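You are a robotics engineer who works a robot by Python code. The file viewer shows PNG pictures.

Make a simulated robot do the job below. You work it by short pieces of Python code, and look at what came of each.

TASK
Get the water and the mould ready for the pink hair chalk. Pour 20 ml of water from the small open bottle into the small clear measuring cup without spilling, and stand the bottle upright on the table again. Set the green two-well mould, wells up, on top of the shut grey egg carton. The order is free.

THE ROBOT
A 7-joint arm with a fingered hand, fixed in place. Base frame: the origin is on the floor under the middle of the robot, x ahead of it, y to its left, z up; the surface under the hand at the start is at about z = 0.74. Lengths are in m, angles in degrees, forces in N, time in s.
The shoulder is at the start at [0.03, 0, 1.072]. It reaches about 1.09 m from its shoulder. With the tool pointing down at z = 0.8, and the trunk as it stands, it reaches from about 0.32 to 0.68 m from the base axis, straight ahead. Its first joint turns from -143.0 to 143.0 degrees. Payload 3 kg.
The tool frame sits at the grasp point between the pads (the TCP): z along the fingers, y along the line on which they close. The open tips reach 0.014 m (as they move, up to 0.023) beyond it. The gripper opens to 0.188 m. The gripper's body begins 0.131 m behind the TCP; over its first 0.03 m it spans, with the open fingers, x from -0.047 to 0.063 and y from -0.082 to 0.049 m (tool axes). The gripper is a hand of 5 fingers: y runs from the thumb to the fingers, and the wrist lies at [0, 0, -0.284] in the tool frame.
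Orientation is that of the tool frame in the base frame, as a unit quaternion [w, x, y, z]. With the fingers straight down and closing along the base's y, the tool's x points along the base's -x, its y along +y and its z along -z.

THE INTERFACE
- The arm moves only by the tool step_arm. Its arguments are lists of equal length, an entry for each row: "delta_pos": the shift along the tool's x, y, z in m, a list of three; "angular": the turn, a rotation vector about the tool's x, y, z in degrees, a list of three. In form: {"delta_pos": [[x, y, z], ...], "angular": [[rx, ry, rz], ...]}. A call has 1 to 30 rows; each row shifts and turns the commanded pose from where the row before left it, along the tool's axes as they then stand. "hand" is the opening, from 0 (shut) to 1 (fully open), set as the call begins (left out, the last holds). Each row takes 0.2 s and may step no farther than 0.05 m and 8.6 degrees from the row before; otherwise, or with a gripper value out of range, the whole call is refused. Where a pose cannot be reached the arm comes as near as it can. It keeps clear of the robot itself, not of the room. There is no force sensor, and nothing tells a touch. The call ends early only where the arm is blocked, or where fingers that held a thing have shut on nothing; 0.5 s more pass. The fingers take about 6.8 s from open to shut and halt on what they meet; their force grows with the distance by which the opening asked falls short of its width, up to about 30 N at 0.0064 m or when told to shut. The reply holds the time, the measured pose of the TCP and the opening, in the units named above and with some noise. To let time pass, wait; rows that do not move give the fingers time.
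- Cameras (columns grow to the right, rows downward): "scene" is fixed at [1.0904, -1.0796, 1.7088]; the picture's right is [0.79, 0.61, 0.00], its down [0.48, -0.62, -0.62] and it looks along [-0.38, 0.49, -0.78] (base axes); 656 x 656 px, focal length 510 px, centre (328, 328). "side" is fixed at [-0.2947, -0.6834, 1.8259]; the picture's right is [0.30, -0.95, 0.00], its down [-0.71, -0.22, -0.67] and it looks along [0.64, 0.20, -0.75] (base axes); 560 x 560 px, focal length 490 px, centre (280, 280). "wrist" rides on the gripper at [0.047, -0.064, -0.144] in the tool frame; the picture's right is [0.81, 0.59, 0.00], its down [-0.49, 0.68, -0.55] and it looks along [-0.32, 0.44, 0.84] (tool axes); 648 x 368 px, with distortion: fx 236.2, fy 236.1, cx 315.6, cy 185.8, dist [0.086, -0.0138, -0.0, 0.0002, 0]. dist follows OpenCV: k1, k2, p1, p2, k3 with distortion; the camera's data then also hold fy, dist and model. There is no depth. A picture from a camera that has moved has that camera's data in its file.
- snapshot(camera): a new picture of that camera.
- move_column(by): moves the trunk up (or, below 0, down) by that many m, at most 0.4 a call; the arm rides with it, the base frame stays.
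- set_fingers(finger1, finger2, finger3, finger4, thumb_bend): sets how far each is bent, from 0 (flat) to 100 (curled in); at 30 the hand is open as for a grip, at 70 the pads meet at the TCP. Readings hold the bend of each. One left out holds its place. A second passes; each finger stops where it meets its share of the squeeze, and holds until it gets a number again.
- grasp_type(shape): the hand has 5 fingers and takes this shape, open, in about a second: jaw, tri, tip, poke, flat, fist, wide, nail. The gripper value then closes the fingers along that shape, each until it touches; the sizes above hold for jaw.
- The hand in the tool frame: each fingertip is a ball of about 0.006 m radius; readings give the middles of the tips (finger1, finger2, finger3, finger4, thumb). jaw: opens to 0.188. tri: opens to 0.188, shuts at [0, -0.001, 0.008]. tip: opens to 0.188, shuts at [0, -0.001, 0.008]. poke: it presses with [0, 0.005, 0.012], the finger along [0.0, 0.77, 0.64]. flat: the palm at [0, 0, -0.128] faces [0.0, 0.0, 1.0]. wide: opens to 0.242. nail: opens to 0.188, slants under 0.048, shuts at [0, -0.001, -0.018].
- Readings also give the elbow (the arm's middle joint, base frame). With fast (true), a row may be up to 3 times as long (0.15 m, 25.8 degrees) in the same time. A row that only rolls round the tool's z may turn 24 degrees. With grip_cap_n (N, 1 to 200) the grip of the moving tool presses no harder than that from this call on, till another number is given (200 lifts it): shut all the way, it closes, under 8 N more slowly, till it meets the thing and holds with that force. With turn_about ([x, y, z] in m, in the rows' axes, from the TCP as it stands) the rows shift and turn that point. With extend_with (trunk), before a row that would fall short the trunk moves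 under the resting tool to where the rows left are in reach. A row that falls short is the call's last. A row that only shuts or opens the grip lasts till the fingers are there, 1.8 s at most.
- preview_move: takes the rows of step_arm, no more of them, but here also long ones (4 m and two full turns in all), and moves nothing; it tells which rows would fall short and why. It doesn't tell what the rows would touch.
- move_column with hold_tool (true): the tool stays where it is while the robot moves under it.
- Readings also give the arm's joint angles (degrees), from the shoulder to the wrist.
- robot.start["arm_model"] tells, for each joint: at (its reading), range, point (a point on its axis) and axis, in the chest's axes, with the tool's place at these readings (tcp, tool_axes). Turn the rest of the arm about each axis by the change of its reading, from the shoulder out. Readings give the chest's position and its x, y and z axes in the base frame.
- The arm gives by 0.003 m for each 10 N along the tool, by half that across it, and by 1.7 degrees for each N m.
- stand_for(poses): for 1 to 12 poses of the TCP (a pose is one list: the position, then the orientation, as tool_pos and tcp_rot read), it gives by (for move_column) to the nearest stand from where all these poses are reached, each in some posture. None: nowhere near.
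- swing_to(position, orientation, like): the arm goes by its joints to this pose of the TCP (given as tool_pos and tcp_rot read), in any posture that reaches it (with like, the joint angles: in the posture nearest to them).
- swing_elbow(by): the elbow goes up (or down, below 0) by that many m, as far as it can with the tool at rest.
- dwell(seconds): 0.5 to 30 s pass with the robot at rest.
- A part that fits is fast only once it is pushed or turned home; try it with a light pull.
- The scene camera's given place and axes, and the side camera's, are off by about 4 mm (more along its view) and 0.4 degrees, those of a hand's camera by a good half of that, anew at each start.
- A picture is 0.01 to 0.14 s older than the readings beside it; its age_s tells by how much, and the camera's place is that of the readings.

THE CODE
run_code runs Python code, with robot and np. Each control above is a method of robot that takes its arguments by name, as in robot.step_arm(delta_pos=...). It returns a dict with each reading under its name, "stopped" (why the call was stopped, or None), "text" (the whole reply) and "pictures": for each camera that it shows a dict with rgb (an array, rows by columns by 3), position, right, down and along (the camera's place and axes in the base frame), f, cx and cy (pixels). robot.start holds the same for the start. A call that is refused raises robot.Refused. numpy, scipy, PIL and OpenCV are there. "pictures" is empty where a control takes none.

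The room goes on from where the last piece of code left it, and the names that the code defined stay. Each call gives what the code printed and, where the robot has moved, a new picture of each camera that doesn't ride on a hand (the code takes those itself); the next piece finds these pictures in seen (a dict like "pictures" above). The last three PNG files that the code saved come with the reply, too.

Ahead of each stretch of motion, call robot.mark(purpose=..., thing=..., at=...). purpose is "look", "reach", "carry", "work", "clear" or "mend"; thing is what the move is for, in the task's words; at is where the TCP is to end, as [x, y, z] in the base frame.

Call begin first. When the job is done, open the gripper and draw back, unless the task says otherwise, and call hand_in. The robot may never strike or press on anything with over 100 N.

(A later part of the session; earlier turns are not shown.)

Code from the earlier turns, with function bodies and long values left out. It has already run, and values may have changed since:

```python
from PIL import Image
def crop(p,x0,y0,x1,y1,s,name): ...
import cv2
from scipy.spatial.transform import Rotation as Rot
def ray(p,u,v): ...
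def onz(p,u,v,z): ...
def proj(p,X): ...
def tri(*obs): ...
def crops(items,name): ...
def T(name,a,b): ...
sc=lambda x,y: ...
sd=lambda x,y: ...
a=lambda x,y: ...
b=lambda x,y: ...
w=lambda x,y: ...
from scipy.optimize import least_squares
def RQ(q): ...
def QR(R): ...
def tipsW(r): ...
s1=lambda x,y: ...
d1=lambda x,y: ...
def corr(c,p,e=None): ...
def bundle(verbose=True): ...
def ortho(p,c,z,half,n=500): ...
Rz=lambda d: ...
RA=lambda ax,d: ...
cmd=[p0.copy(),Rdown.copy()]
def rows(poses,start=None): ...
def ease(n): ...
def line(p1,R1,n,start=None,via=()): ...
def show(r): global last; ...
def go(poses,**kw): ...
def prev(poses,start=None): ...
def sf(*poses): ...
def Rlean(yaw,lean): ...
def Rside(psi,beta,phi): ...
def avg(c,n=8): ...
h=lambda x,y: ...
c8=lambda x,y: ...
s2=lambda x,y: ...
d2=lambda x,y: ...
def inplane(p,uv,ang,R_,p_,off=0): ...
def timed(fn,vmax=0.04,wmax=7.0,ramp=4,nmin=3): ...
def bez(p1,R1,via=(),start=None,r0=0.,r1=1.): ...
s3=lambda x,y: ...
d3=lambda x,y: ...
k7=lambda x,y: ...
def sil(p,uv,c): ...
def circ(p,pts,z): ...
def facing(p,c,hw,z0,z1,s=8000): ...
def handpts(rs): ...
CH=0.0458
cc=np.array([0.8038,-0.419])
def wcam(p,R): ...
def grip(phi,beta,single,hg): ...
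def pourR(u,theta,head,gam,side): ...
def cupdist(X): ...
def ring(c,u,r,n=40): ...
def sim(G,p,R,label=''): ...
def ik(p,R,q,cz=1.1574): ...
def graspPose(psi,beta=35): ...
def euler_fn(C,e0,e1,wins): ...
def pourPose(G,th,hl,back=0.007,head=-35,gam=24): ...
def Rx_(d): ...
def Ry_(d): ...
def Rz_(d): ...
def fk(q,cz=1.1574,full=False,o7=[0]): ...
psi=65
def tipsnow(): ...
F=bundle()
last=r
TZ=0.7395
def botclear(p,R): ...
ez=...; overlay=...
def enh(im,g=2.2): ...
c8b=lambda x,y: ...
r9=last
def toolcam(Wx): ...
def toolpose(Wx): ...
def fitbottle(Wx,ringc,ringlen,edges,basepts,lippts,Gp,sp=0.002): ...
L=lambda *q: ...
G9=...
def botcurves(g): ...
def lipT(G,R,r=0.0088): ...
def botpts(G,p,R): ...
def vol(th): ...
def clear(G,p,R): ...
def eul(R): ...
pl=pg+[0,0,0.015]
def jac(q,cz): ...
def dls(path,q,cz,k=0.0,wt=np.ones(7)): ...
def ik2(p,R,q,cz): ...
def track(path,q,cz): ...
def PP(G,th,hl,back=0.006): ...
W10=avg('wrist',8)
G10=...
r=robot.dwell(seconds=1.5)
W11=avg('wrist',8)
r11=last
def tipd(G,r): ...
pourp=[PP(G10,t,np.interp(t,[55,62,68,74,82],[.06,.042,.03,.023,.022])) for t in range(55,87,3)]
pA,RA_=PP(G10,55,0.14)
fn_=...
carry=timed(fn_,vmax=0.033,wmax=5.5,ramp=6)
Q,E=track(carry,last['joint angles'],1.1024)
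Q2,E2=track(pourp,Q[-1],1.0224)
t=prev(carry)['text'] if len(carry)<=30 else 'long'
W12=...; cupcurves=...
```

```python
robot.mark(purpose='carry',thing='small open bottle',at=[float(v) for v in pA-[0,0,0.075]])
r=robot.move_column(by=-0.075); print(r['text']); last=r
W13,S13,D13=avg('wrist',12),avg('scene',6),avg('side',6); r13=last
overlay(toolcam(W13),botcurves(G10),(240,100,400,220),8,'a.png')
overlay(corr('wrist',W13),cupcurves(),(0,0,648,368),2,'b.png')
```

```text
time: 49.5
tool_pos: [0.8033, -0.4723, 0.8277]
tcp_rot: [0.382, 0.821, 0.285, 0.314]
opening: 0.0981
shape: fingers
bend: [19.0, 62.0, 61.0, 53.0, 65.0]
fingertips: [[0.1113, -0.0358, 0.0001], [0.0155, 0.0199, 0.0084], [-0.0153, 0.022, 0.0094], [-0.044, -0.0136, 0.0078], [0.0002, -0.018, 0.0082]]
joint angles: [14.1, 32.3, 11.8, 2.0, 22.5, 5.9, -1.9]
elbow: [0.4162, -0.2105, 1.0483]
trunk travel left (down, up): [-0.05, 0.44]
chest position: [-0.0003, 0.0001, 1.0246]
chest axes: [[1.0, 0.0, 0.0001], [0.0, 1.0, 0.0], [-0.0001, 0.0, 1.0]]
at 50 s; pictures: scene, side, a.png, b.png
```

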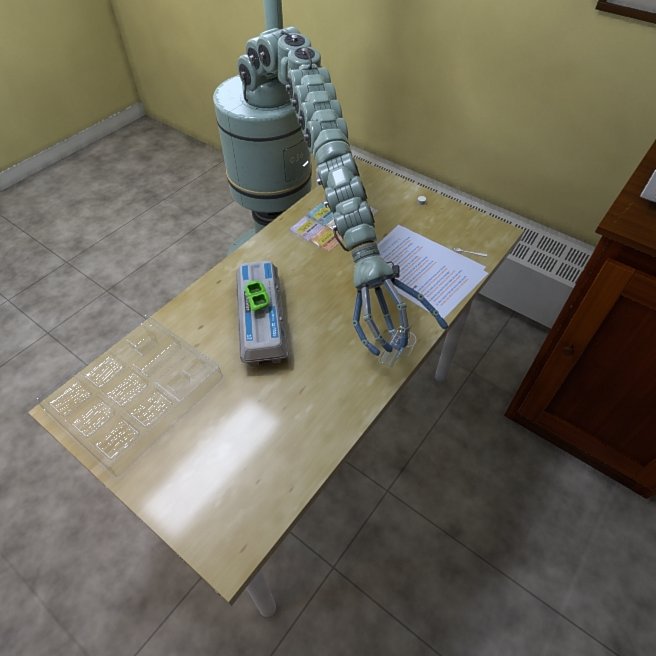

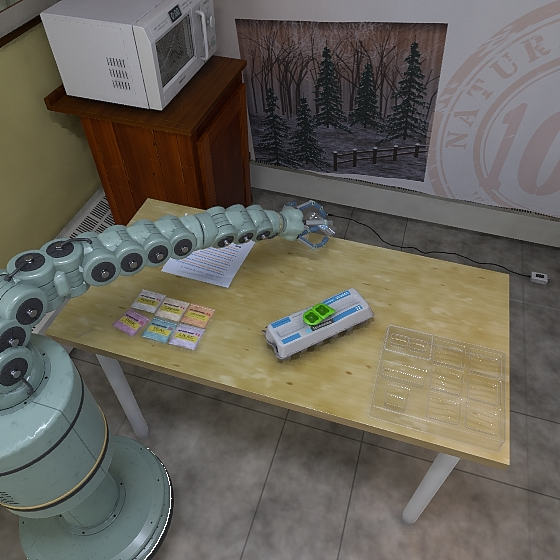

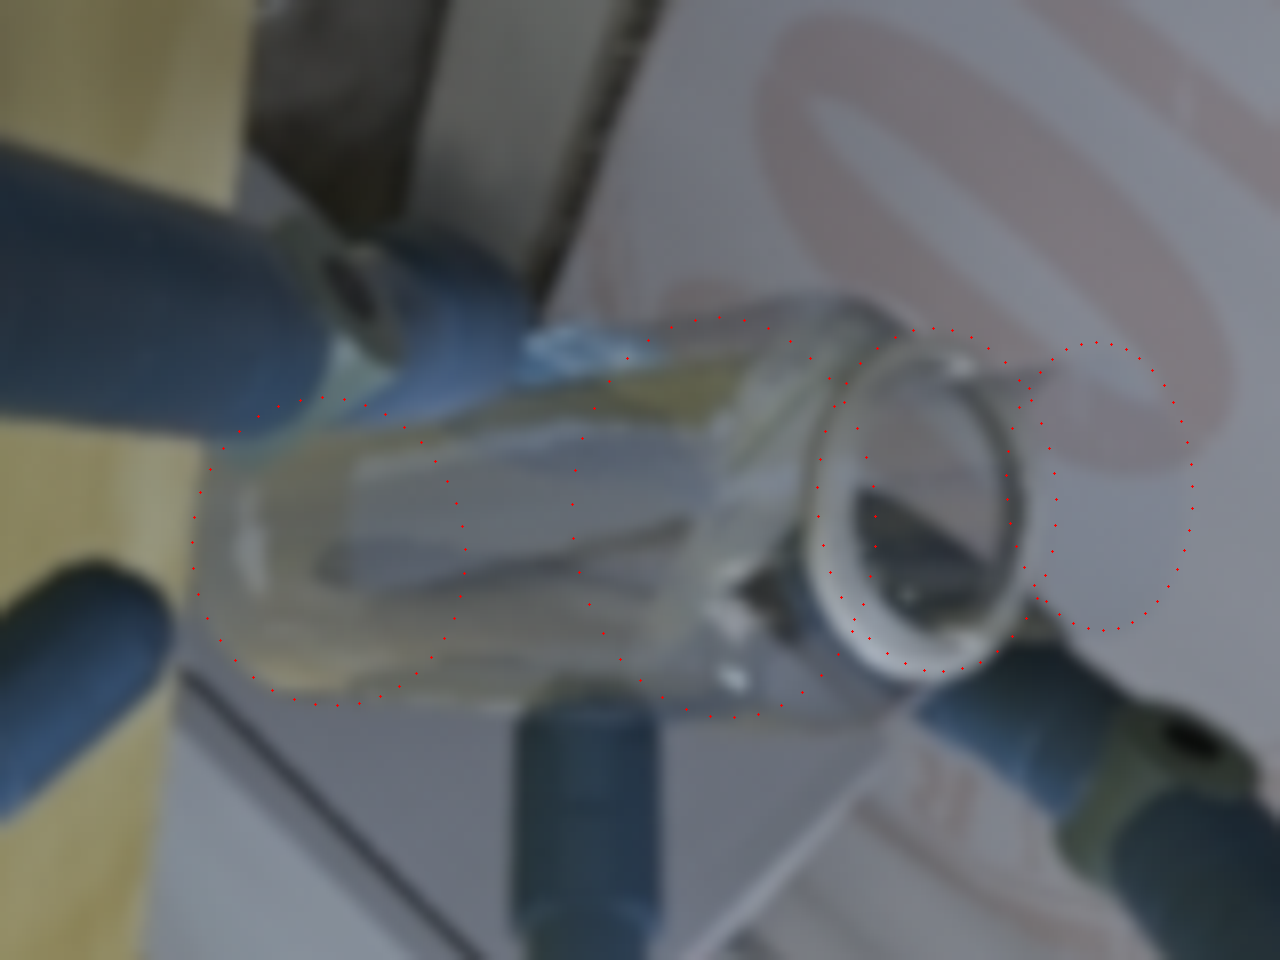

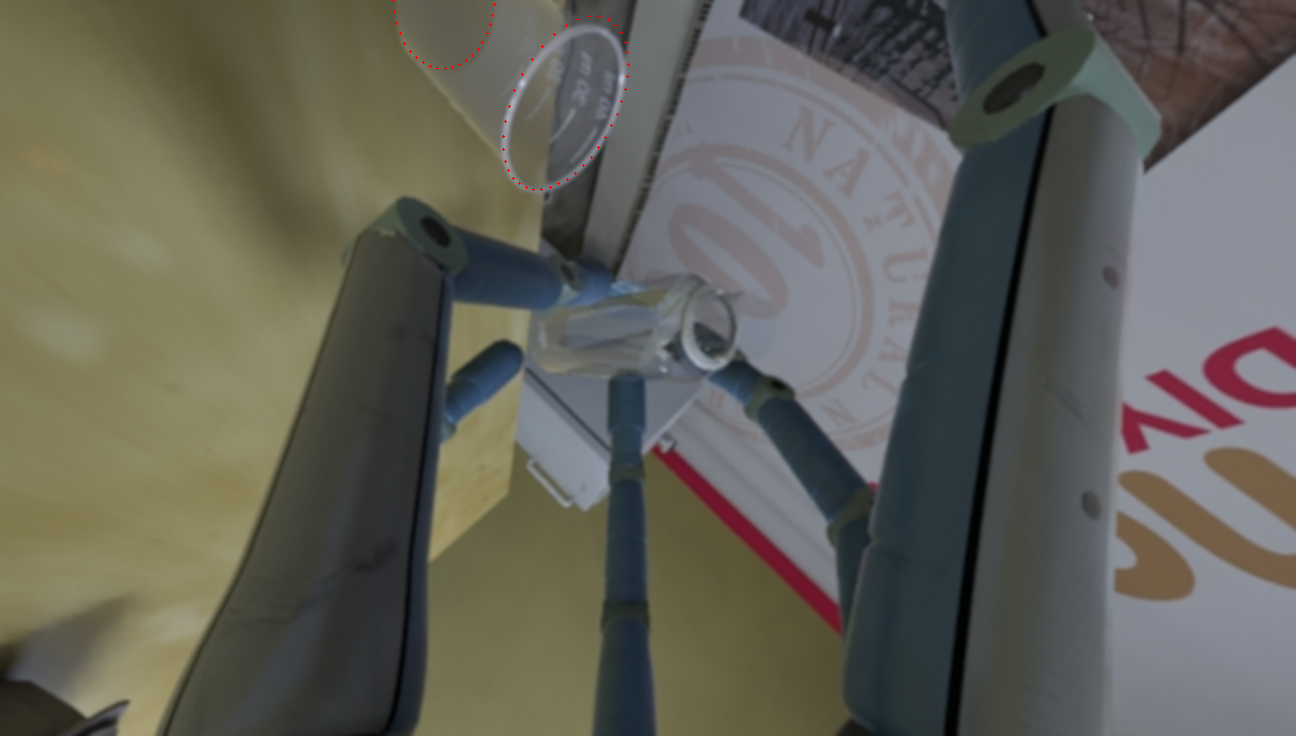

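```python
cmd[0]=cmd[0]-[0,0,0.075]
W13c=corr('wrist',W13); W12c=corr('wrist',W12)
Image.fromarray(enh(overlay(W13c,[],(185,0,325,105),10),1.8)).save('a.png')
crops([(W12,(150,0,230,30),10),(S13,(345,290,455,375),8)],'b.png')
G13=fitbottle(W13,c8b(926,514),0,L((560,332),(780,297),(400,702),(830,737)),L((190,550),(212,465),(270,690)),[],G10); G13['rs']=G10['rs']; print(G13,tipd(G13,r13))
```

```text
shift [-0.     -0.0005 -0.0005] tilt [ 0.6818 -1.0669] res [-0.  -0.8  1.7 -0.3 -0.2 -0.8 -0.  -1.1  1.6 -0.  -0.2 -0.3  0.2 -0.3]
{'u': array([ 0.7213,  0.019 , -0.6923]), 'base': array([-0.0348,  0.0015,  0.0363]), 'rs': [0.117, 0.0255, 0.0267, 0.046, 0.018]} (array([0.085 , 0.0227, 0.0207, 0.031 , 0.0208]), array([0.1297, 0.0559, 0.0331, 0.0128, 0.0443]))
at 50 s; pictures: a.png, b.png
```

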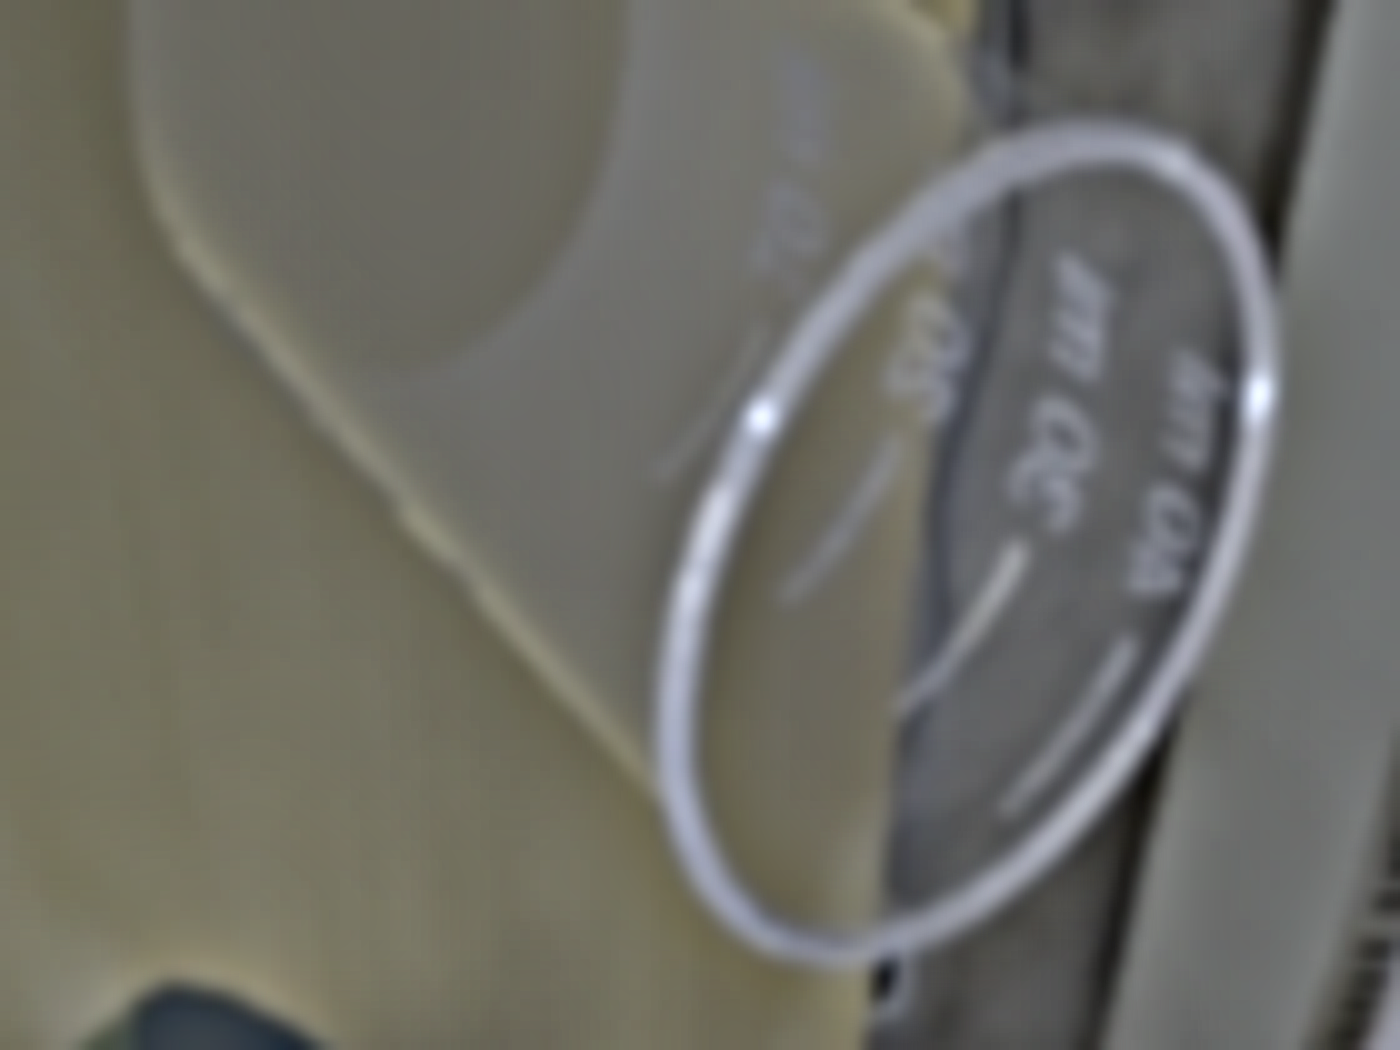

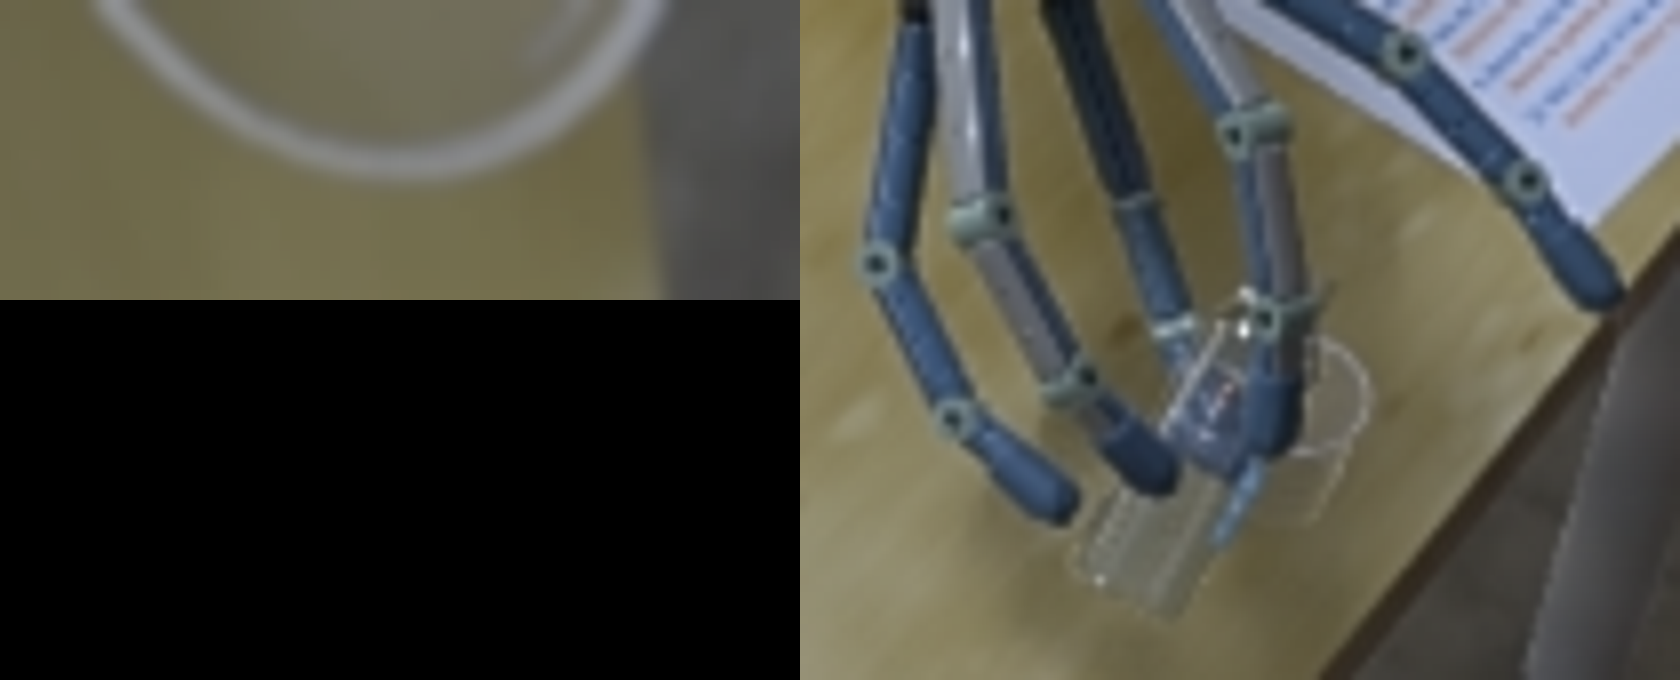

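```python
m10=lambda x,y:(185+x/10,y/10)
rim13=[m10(*q) for q in [(1100,140),(1180,165),(1245,260),(1259,395),(1235,540),(1160,715),(1060,835),(940,922),(830,953),(750,925),(690,830),(676,720),(692,585),(761,416),(870,260),(980,175)]]
rim12=[(150+x/10,y/10) for x,y in [(115,5),(200,90),(300,147),(400,166),(500,145),(590,85),(645,10)]]
base13=[m10(*q) for q in [(130,50),(150,180),(360,372),(460,358),(560,265),(615,140),(632,30)]]
def fc(x):
    c=x[:2]; r=[]
    for p,pts in ((W13c,rim13),(W12c,rim12)): r+=[(np.linalg.norm(onz(p,*q,x[2])[:2]-c)-x[3])/0.0004 for q in pts]
    r+=[(np.linalg.norm(onz(W13c,*q,x[4])[:2]-c)-x[5])/0.0005 for q in base13]
    r+=list((x[:3]-F['cuprim'])/0.002)+[(x[4]-0.74)/0.0015]
    return np.array(r)
s=least_squares(fc,[*cc,0.7855,0.0215,0.74,0.0155],x_scale=0.001); print(s.x,s.fun.round(1)); cupfit=s.x
def wall(p,uv,cf,far=True):
    o,d=ray(p,*uv); t=np.linspace(0.05,0.3,5000); X=o+t[:,None]*d
    f=np.hypot(X[:,0]-cf[0],X[:,1]-cf[1])-(cf[5]+(X[:,2]-cf[4])/(cf[2]-cf[4])*(cf[3]-0.0005-cf[5])); i=np.where(f<0)[0]
    return X[i[-1] if far else i[0]] if len(i) else np.full(3,np.nan)
marks={}
for v,pts in ((10,[(665,470),(755,345)]),(20,[(787,600),(845,535),(892,452)]),(30,[(905,700),(965,630),(1020,548)]),(40,[(1008,810),(1075,735),(1128,645)])):
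    marks[v]=np.array([wall(W13c,m10(*q),cupfit) for q in pts]); print(v,marks[v][:,2],(cupfit[2]-marks[v][:,2]).mean())
cc=cupfit[:2].copy(); CH=cupfit[2]+0.0007-TZ
gams,head=(33,25,21),-31.5
HL=lambda t:float(np.interp(t,[55,62,68,74,82],[.065,.045,.031,.024,.022]))
for t in (58,62,66,70,74,78,82,84,86): print(t,PP(G13,t,HL(t))[0],clear(G13,*PP(G13,t,HL(t))))
print(np.degrees(np.arccos((cmd[1]@G13['u'])[2])),cmd[0]+cmd[1]@lipT(G13,cmd[1]),toolpose(W13)[0],cmd[0])
print(prev([PP(G13,t,HL(t)) for t in range(58,87,2)])['text'])
```

```text
[ 0.8053 -0.4219  0.7836  0.021   0.7381  0.0158] [-0.  -0.5 -1.  -1.2 -0.1  1.5  0.1 -0.5  0.2 -0.1 -0.5 -0.4  0.4  0.4  0.9  0.4 -0.8 -0.4  0.   0.2  0.2  0.5  0.5  0.2  0.2 -0.6  0.2 -0.1 -0.1
  0.2  0.8 -1.5 -0.9 -1.3]
10 [0.751 0.751] 0.032576637016192456
20 [0.7619 0.7618 0.7617] 0.02179867753657457
30 [0.7713 0.7712 0.7715] 0.012239172324538194
40 [0.7806 0.7806 0.7803] 0.003127483284949125
58 [ 0.8065 -0.4754  0.8192] [51. 69. 12. 47. 32.]
62 [ 0.8081 -0.4767  0.8112] [40. 53.  9. 35. 25.]
66 [ 0.8096 -0.4778  0.8053] [30. 39. 11. 26. 18.]
70 [ 0.811  -0.4786  0.8019] [24. 28. 14. 20. 14.]
74 [ 0.8124 -0.4791  0.8009] [19. 18. 17. 18. 11.]
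78 [ 0.8137 -0.4794  0.8036] [17. 12. 19. 19. 12.]
82 [ 0.8151 -0.4793  0.8064] [15.  7. 21. 21. 13.]
84 [ 0.8158 -0.4791  0.8083] [15.  4. 22. 23. 14.]
86 [ 0.8167 -0.4789  0.8102] [14.  1. 23. 25. 15.]
54.1097201920919 [ 0.8026 -0.4249  0.8509] [ 0.8024 -0.4713  0.8247] [ 0.8022 -0.4708  0.8261]
every row is in reach
fingertips at the last pose, as now bent (base frame): [[0.847, -0.386, 0.748], [0.84, -0.47, 0.821], [0.828, -0.496, 0.832], [0.799, -0.523, 0.807], [0.816, -0.485, 0.792]]
at 50 s; pictures: scene, side
```

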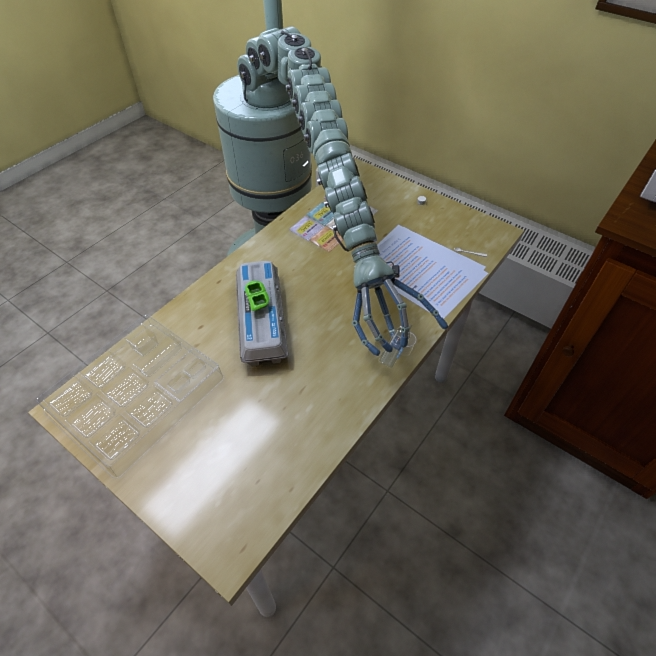

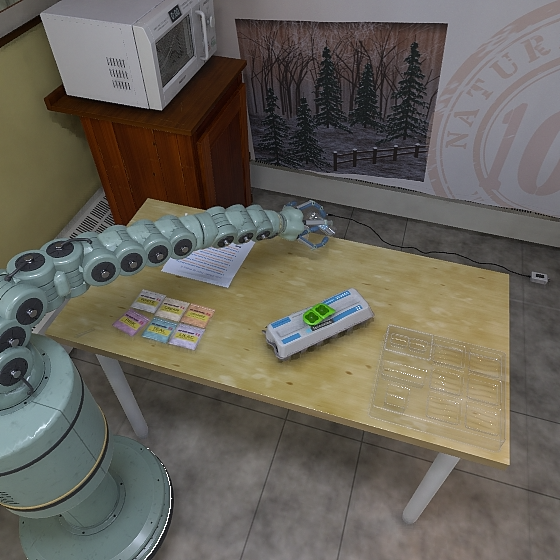

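```python
sh=cmd[0]-toolpose(W13)[0]
cf=cupfit+np.array([sh[0],sh[1],sh[2],0,sh[2],0]); marks={k:v+sh for k,v in marks.items()}
cc=0.7*cf[:2]+0.3*F['cuprim'][:2]; CH=cf[2]+0.0007-TZ; print(cf,cc,CH)
gams,head=(33,24.5,19.5),-31.5
HL=lambda t:float(np.interp(t,[54,62,68,74,82],[.065,.045,.031,.024,.023]))
GB=G13
def PT_(t): return PP(GB,t,HL(t),back=0.005)
for t in (58,62,66,70,74,78,82,84,86): print(t,clear(GB,*PT_(t)))
def tilt(t0,t1,n):
    p0_,R0_=PT_(t0); dp=cmd[0]-p0_; dr=Rot.from_matrix(cmd[1]@R0_.T).as_rotvec(); out=[]
    for s in ease(n):
        p,R=PT_(t0+(t1-t0)*s); out.append((p+dp*(1-s),Rot.from_rotvec(dr*(1-s)).as_matrix()@R))
    return out
path=tilt(54.1,71,14)
t=prev(path+[PT_(x) for x in (75,79,83,86)])['text']; print(t)
def cmdcam(Wx):
    q=wcam(cmd[0],cmd[1]); q['rgb']=Wx['rgb']; return q
def look(n=8):
    Wx=avg('wrist',n); c=cmdcam(Wx)
    Image.fromarray(enh(overlay(c,[],(270,0,450,200),6),1.6)).save('a.png')
    Image.fromarray(enh(facing(c,cc,0.04,0.735,0.845,9000),1.8)).save('b.png')
    crops([(avg('scene',4),(345,300,455,385),7),(avg('side',4),(270,195,350,270),8)],'c.png')
    return Wx,c
if t.startswith('every'):
    robot.mark(purpose='work',thing='small open bottle',at=[float(v) for v in PT_(82)[0]])
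    go(path); W14,c14=look(12); r14=last
    print(proj(c14,cmd[0]+cmd[1]@lipT(GB,cmd[1])))
```

```text
[ 0.805  -0.4214  0.7851  0.021   0.7396  0.0158] [ 0.8046 -0.4207] 0.04627720536374713
58 [51. 69. 10. 46. 30.]
62 [41. 55.  8. 36. 24.]
66 [31. 41. 10. 27. 18.]
70 [25. 30. 13. 21. 13.]
74 [21. 21. 16. 18. 11.]
78 [18. 16. 18. 19. 12.]
82 [16. 11. 20. 21. 13.]
84 [16.  9. 21. 22. 14.]
86 [15.  6. 22. 25. 15.]
every row is in reach
fingertips at the last pose, as now bent (base frame): [[0.849, -0.384, 0.753], [0.838, -0.468, 0.825], [0.826, -0.495, 0.834], [0.798, -0.521, 0.809], [0.815, -0.483, 0.794]]
t 53.2 stopped None pos [0.8117, -0.4774, 0.8053] err [ 0.0011 -0.0009  0.0022] aerr [-0.14 -0.06  0.12] open 0.0981 
 bend [19.0, 62.0, 61.0, 53.0, 65.0] tips [[0.1113, -0.0358, 0.0001], [0.0155, 0.0199, 0.0084], [-0.0153, 0.022, 0.0094], [-0.044, -0.0136, 0.0078], [0.0002, -0.018, 0.0082]] 
 q [32.2, 33.2, -0.6, 4.0, 17.4, -0.5, -15.3] trunk [-0.05, 0.44] elbow [0.4035, -0.2309, 1.0199]
[[372.0013 147.1554]]
at 55 s; pictures: scene, side, a.png, b.png, c.png
```

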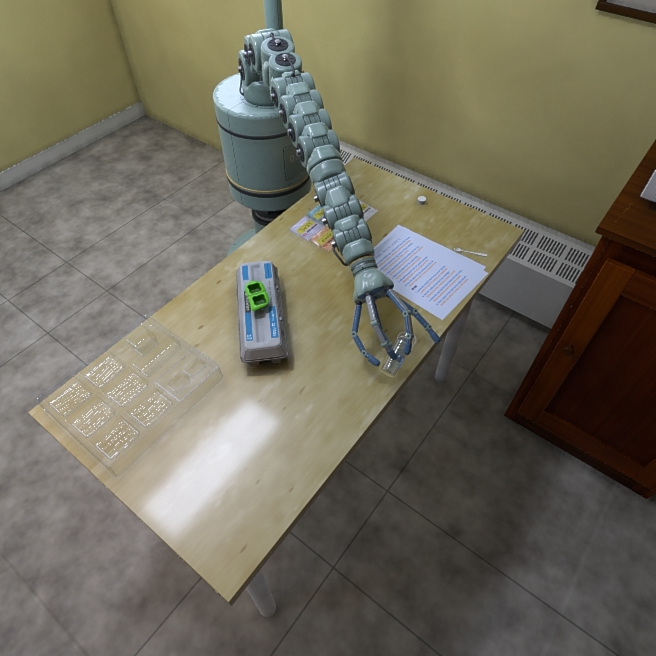

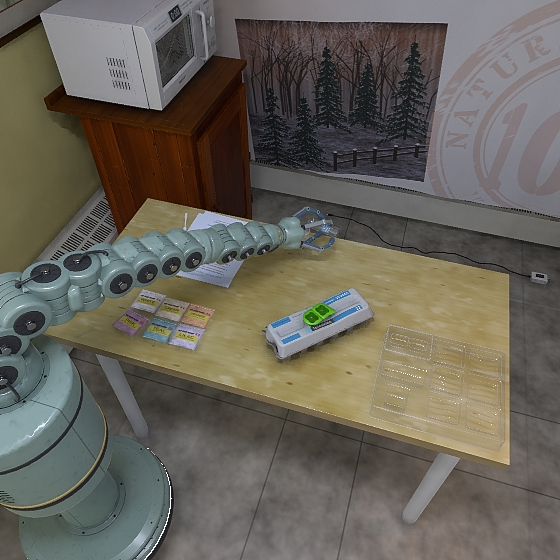

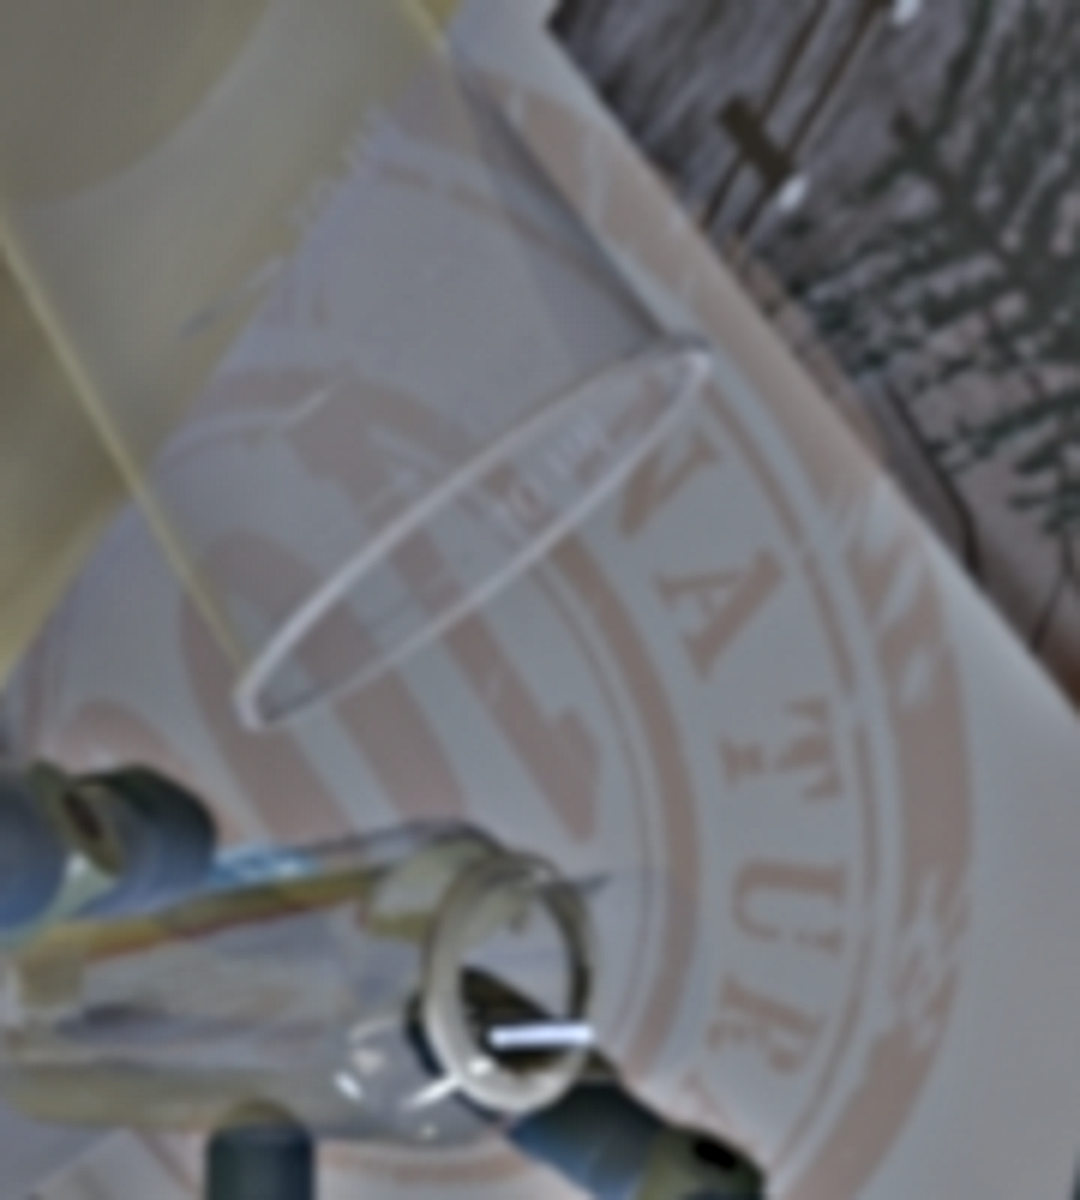

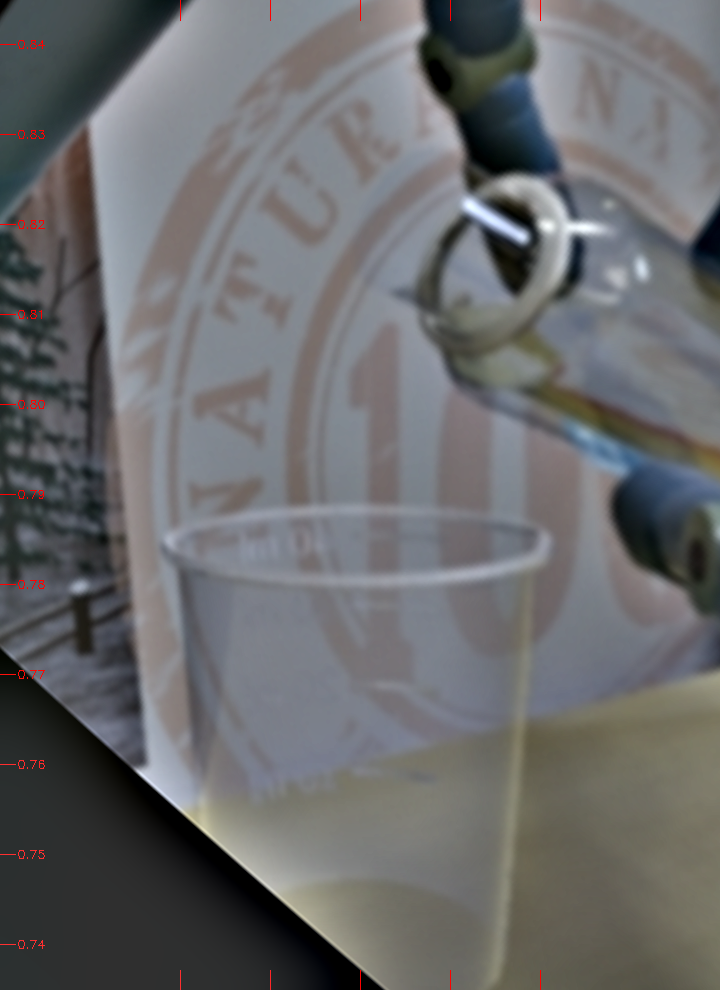

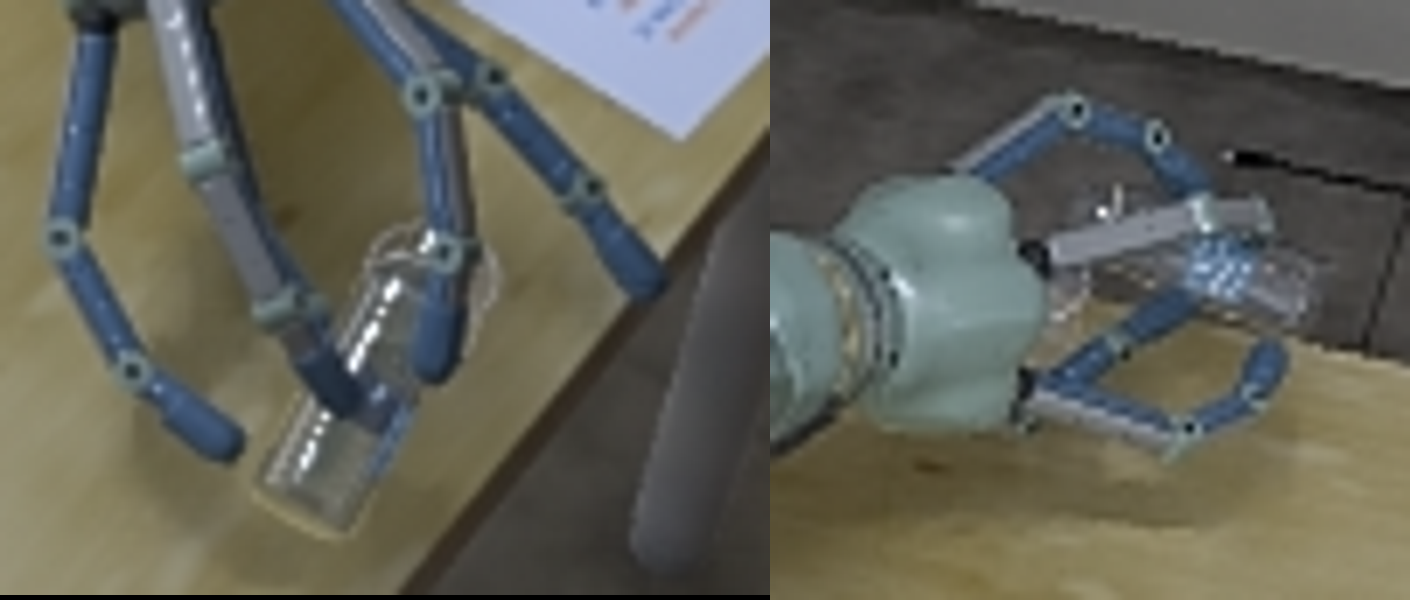

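```python
S14,D14=avg('scene',6),avg('side',6)
cv_=[cmd[0]+C@cmd[1].T for C in botcurves(GB)]; cv_=[cv_[0][::2],cv_[3][::2],ring([*cc,cf[2]],ez,.021)]
a_=overlay(corr('scene',S14),cv_,(372,320,428,382),13); b_=overlay(corr('side',D14),cv_,(290,195,346,257),13)
Image.fromarray(np.hstack([a_,b_])).save('a.png')
print(cmd[0]+cmd[1]@lipT(GB,cmd[1]))
```

```text
[ 0.8054 -0.4256  0.8133]
at 55 s; pictures: a.png
```

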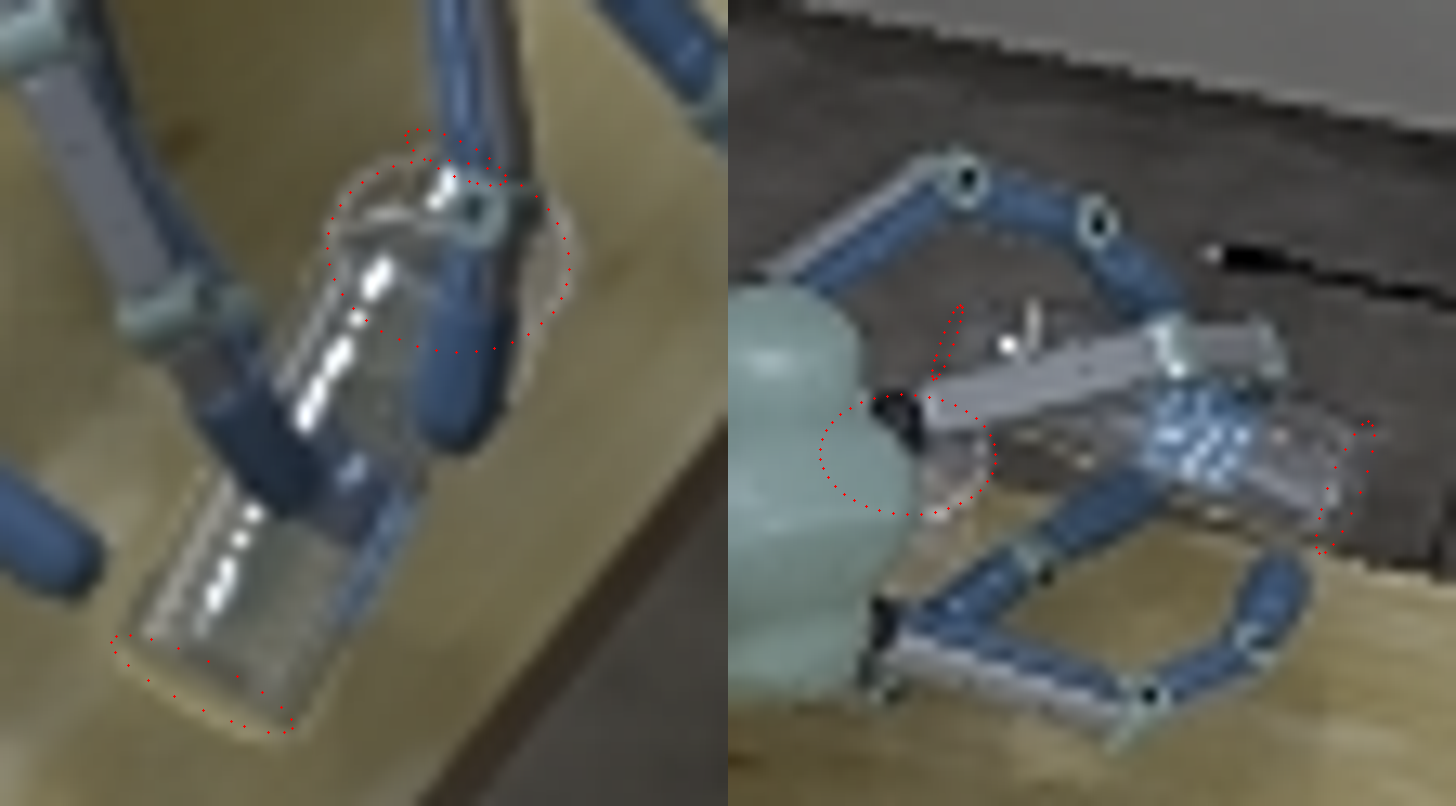

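```python
def rc(z): return cf[5]+(z-cf[4])/(cf[2]-cf[4])*(cf[3]-0.0005-cf[5])
MZ={k:v[:,2].mean() for k,v in marks.items()}
def cupview(Wx,s=11000,z0=0.738,z1=0.82,hw=0.026,ticks=True,g=2.0):
    c=cmdcam(Wx); o=enh(facing(c,cc,hw,z0,z1,s),g)
    d=cc-c['position'][:2]; d/=np.linalg.norm(d); n=np.array([d[1],-d[0]])
    if ticks:
        for k in marks:
            for X in marks[k]:
                v=X-c['position']; Y=c['position']+v*((cc-c['position'][:2])@d)/(v[:2]@d)
                cv2.circle(o,(int(((Y[:2]-cc)@n+hw)*s),int((z1-Y[2])*s)),2,(255,0,0) if k==20 else (0,0,255),-1)
    return o
def snap(): return robot.snapshot(camera='wrist')['pictures']['wrist']
go(tilt(71,78,13)); TH=78
seq=[snap() for i in range(16)]
Image.fromarray(np.hstack([cupview(seq[i],s=8000) for i in (0,3,8,15)])).save('a.png')
W15=avg('wrist',8); Image.fromarray(cupview(W15,s=14000)).save('b.png')
```

```text
t 57.9 stopped None pos [0.8138, -0.4795, 0.8058] err [ 0.0009 -0.0024  0.0003] aerr [-0.18  0.06 -0.08] open 0.0981 
 bend [19.0, 62.0, 61.0, 53.0, 65.0] tips [[0.1113, -0.0358, 0.0001], [0.0155, 0.0199, 0.0084], [-0.0153, 0.022, 0.0094], [-0.044, -0.0136, 0.0078], [0.0002, -0.018, 0.0082]] 
 q [34.1, 33.5, -1.9, 4.1, 13.1, -1.8, -19.0] trunk [-0.05, 0.44] elbow [0.4037, -0.2323, 1.0134]
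at 64 s; pictures: scene, side, a.png, b.png
```

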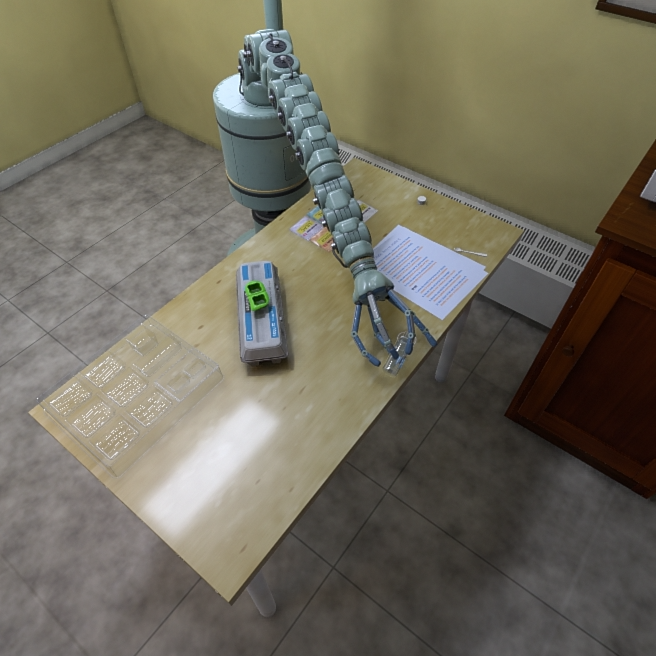

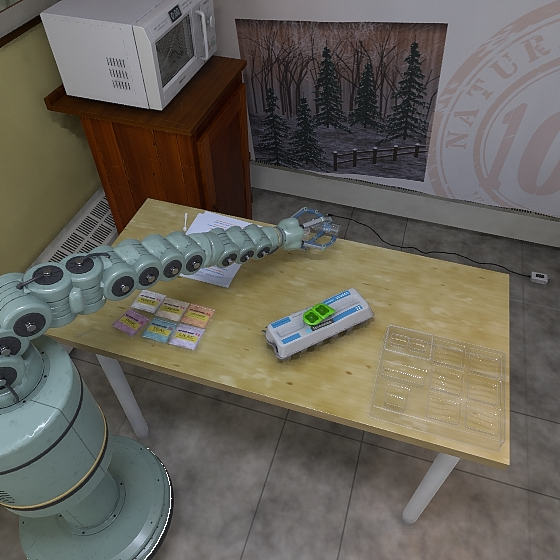

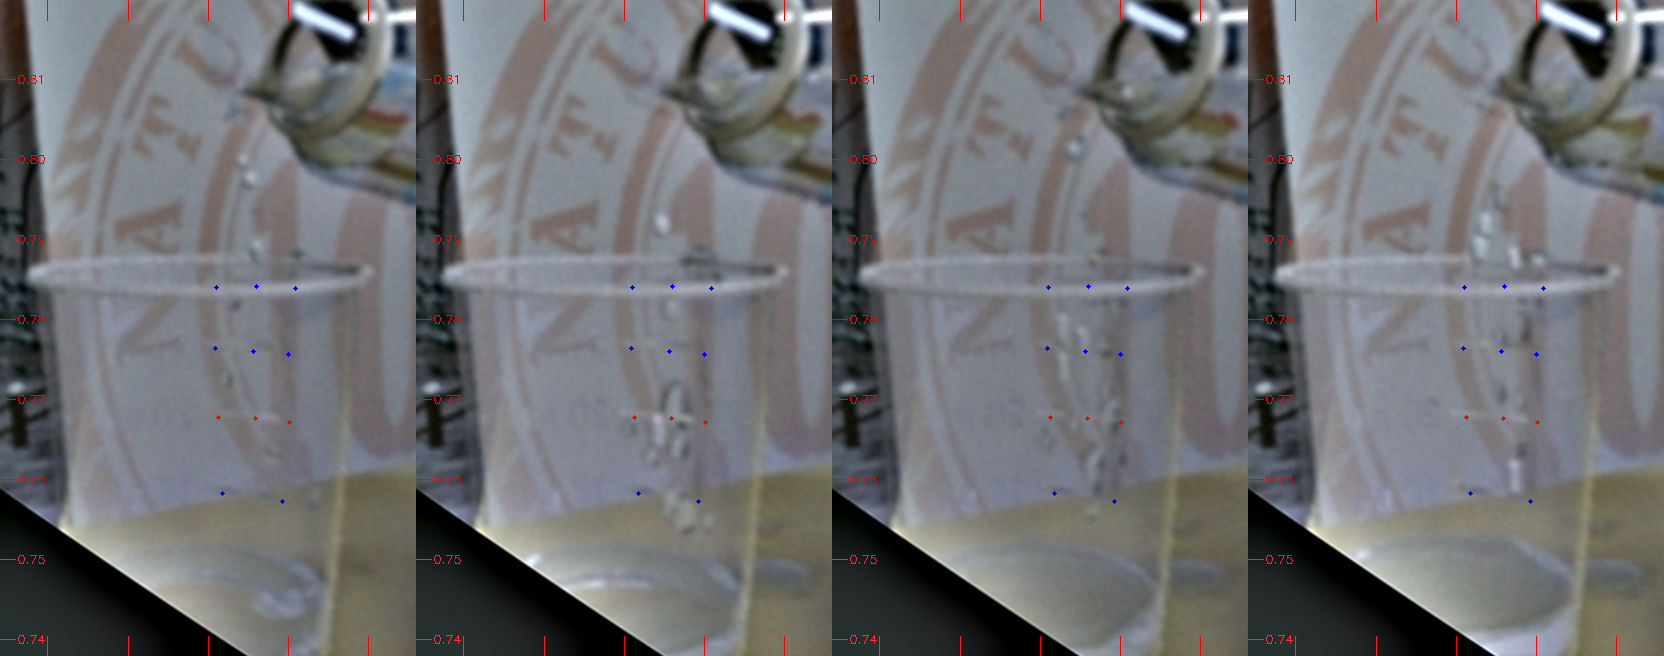

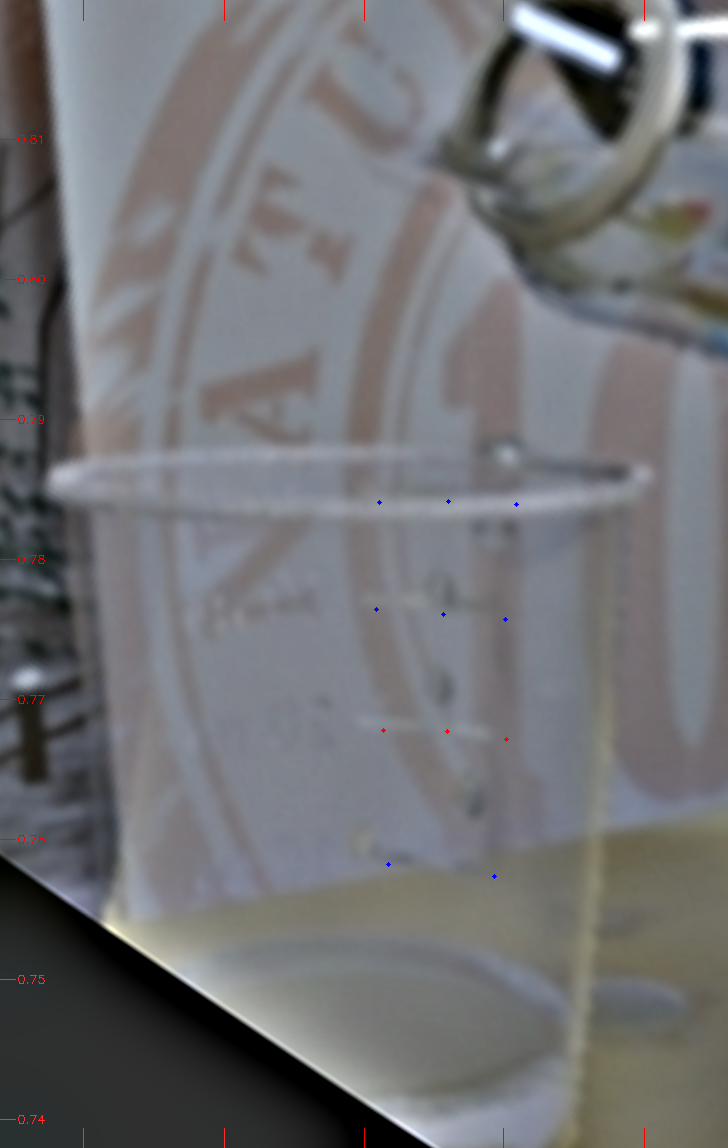

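```python
W16=avg('wrist',10); c16=cmdcam(W16)
def fv(im,s=6000):
    c=dict(c16); c['rgb']=im; return facing(c,cc+0.008*np.array([-0.41,-0.91]),0.034,0.738,0.82,s)
ims=[fv(np.clip(128+4*cv2.GaussianBlur(seq[i]['rgb'].astype(np.float32)*W16['f32'].mean()/seq[i]['rgb'].mean()-W16['f32'],(0,0),0.6),0,255).astype(np.uint8)) for i in range(16)]
Image.fromarray(np.vstack([np.hstack(ims[i:i+4]) for i in (0,4,8)])).save('a.png')
Image.fromarray(enh(facing(c16,cc+0.02*np.array([-0.41,-0.91]),0.05,0.735,0.83,12000),1.8)).save('b.png')
S16,D16=avg('scene',8),avg('side',8)
crops([(S16,(372,320,438,390),11),(D16,(290,195,346,257),12)],'c.png')
```

```text
at 64 s; pictures: a.png, b.png, c.png
```

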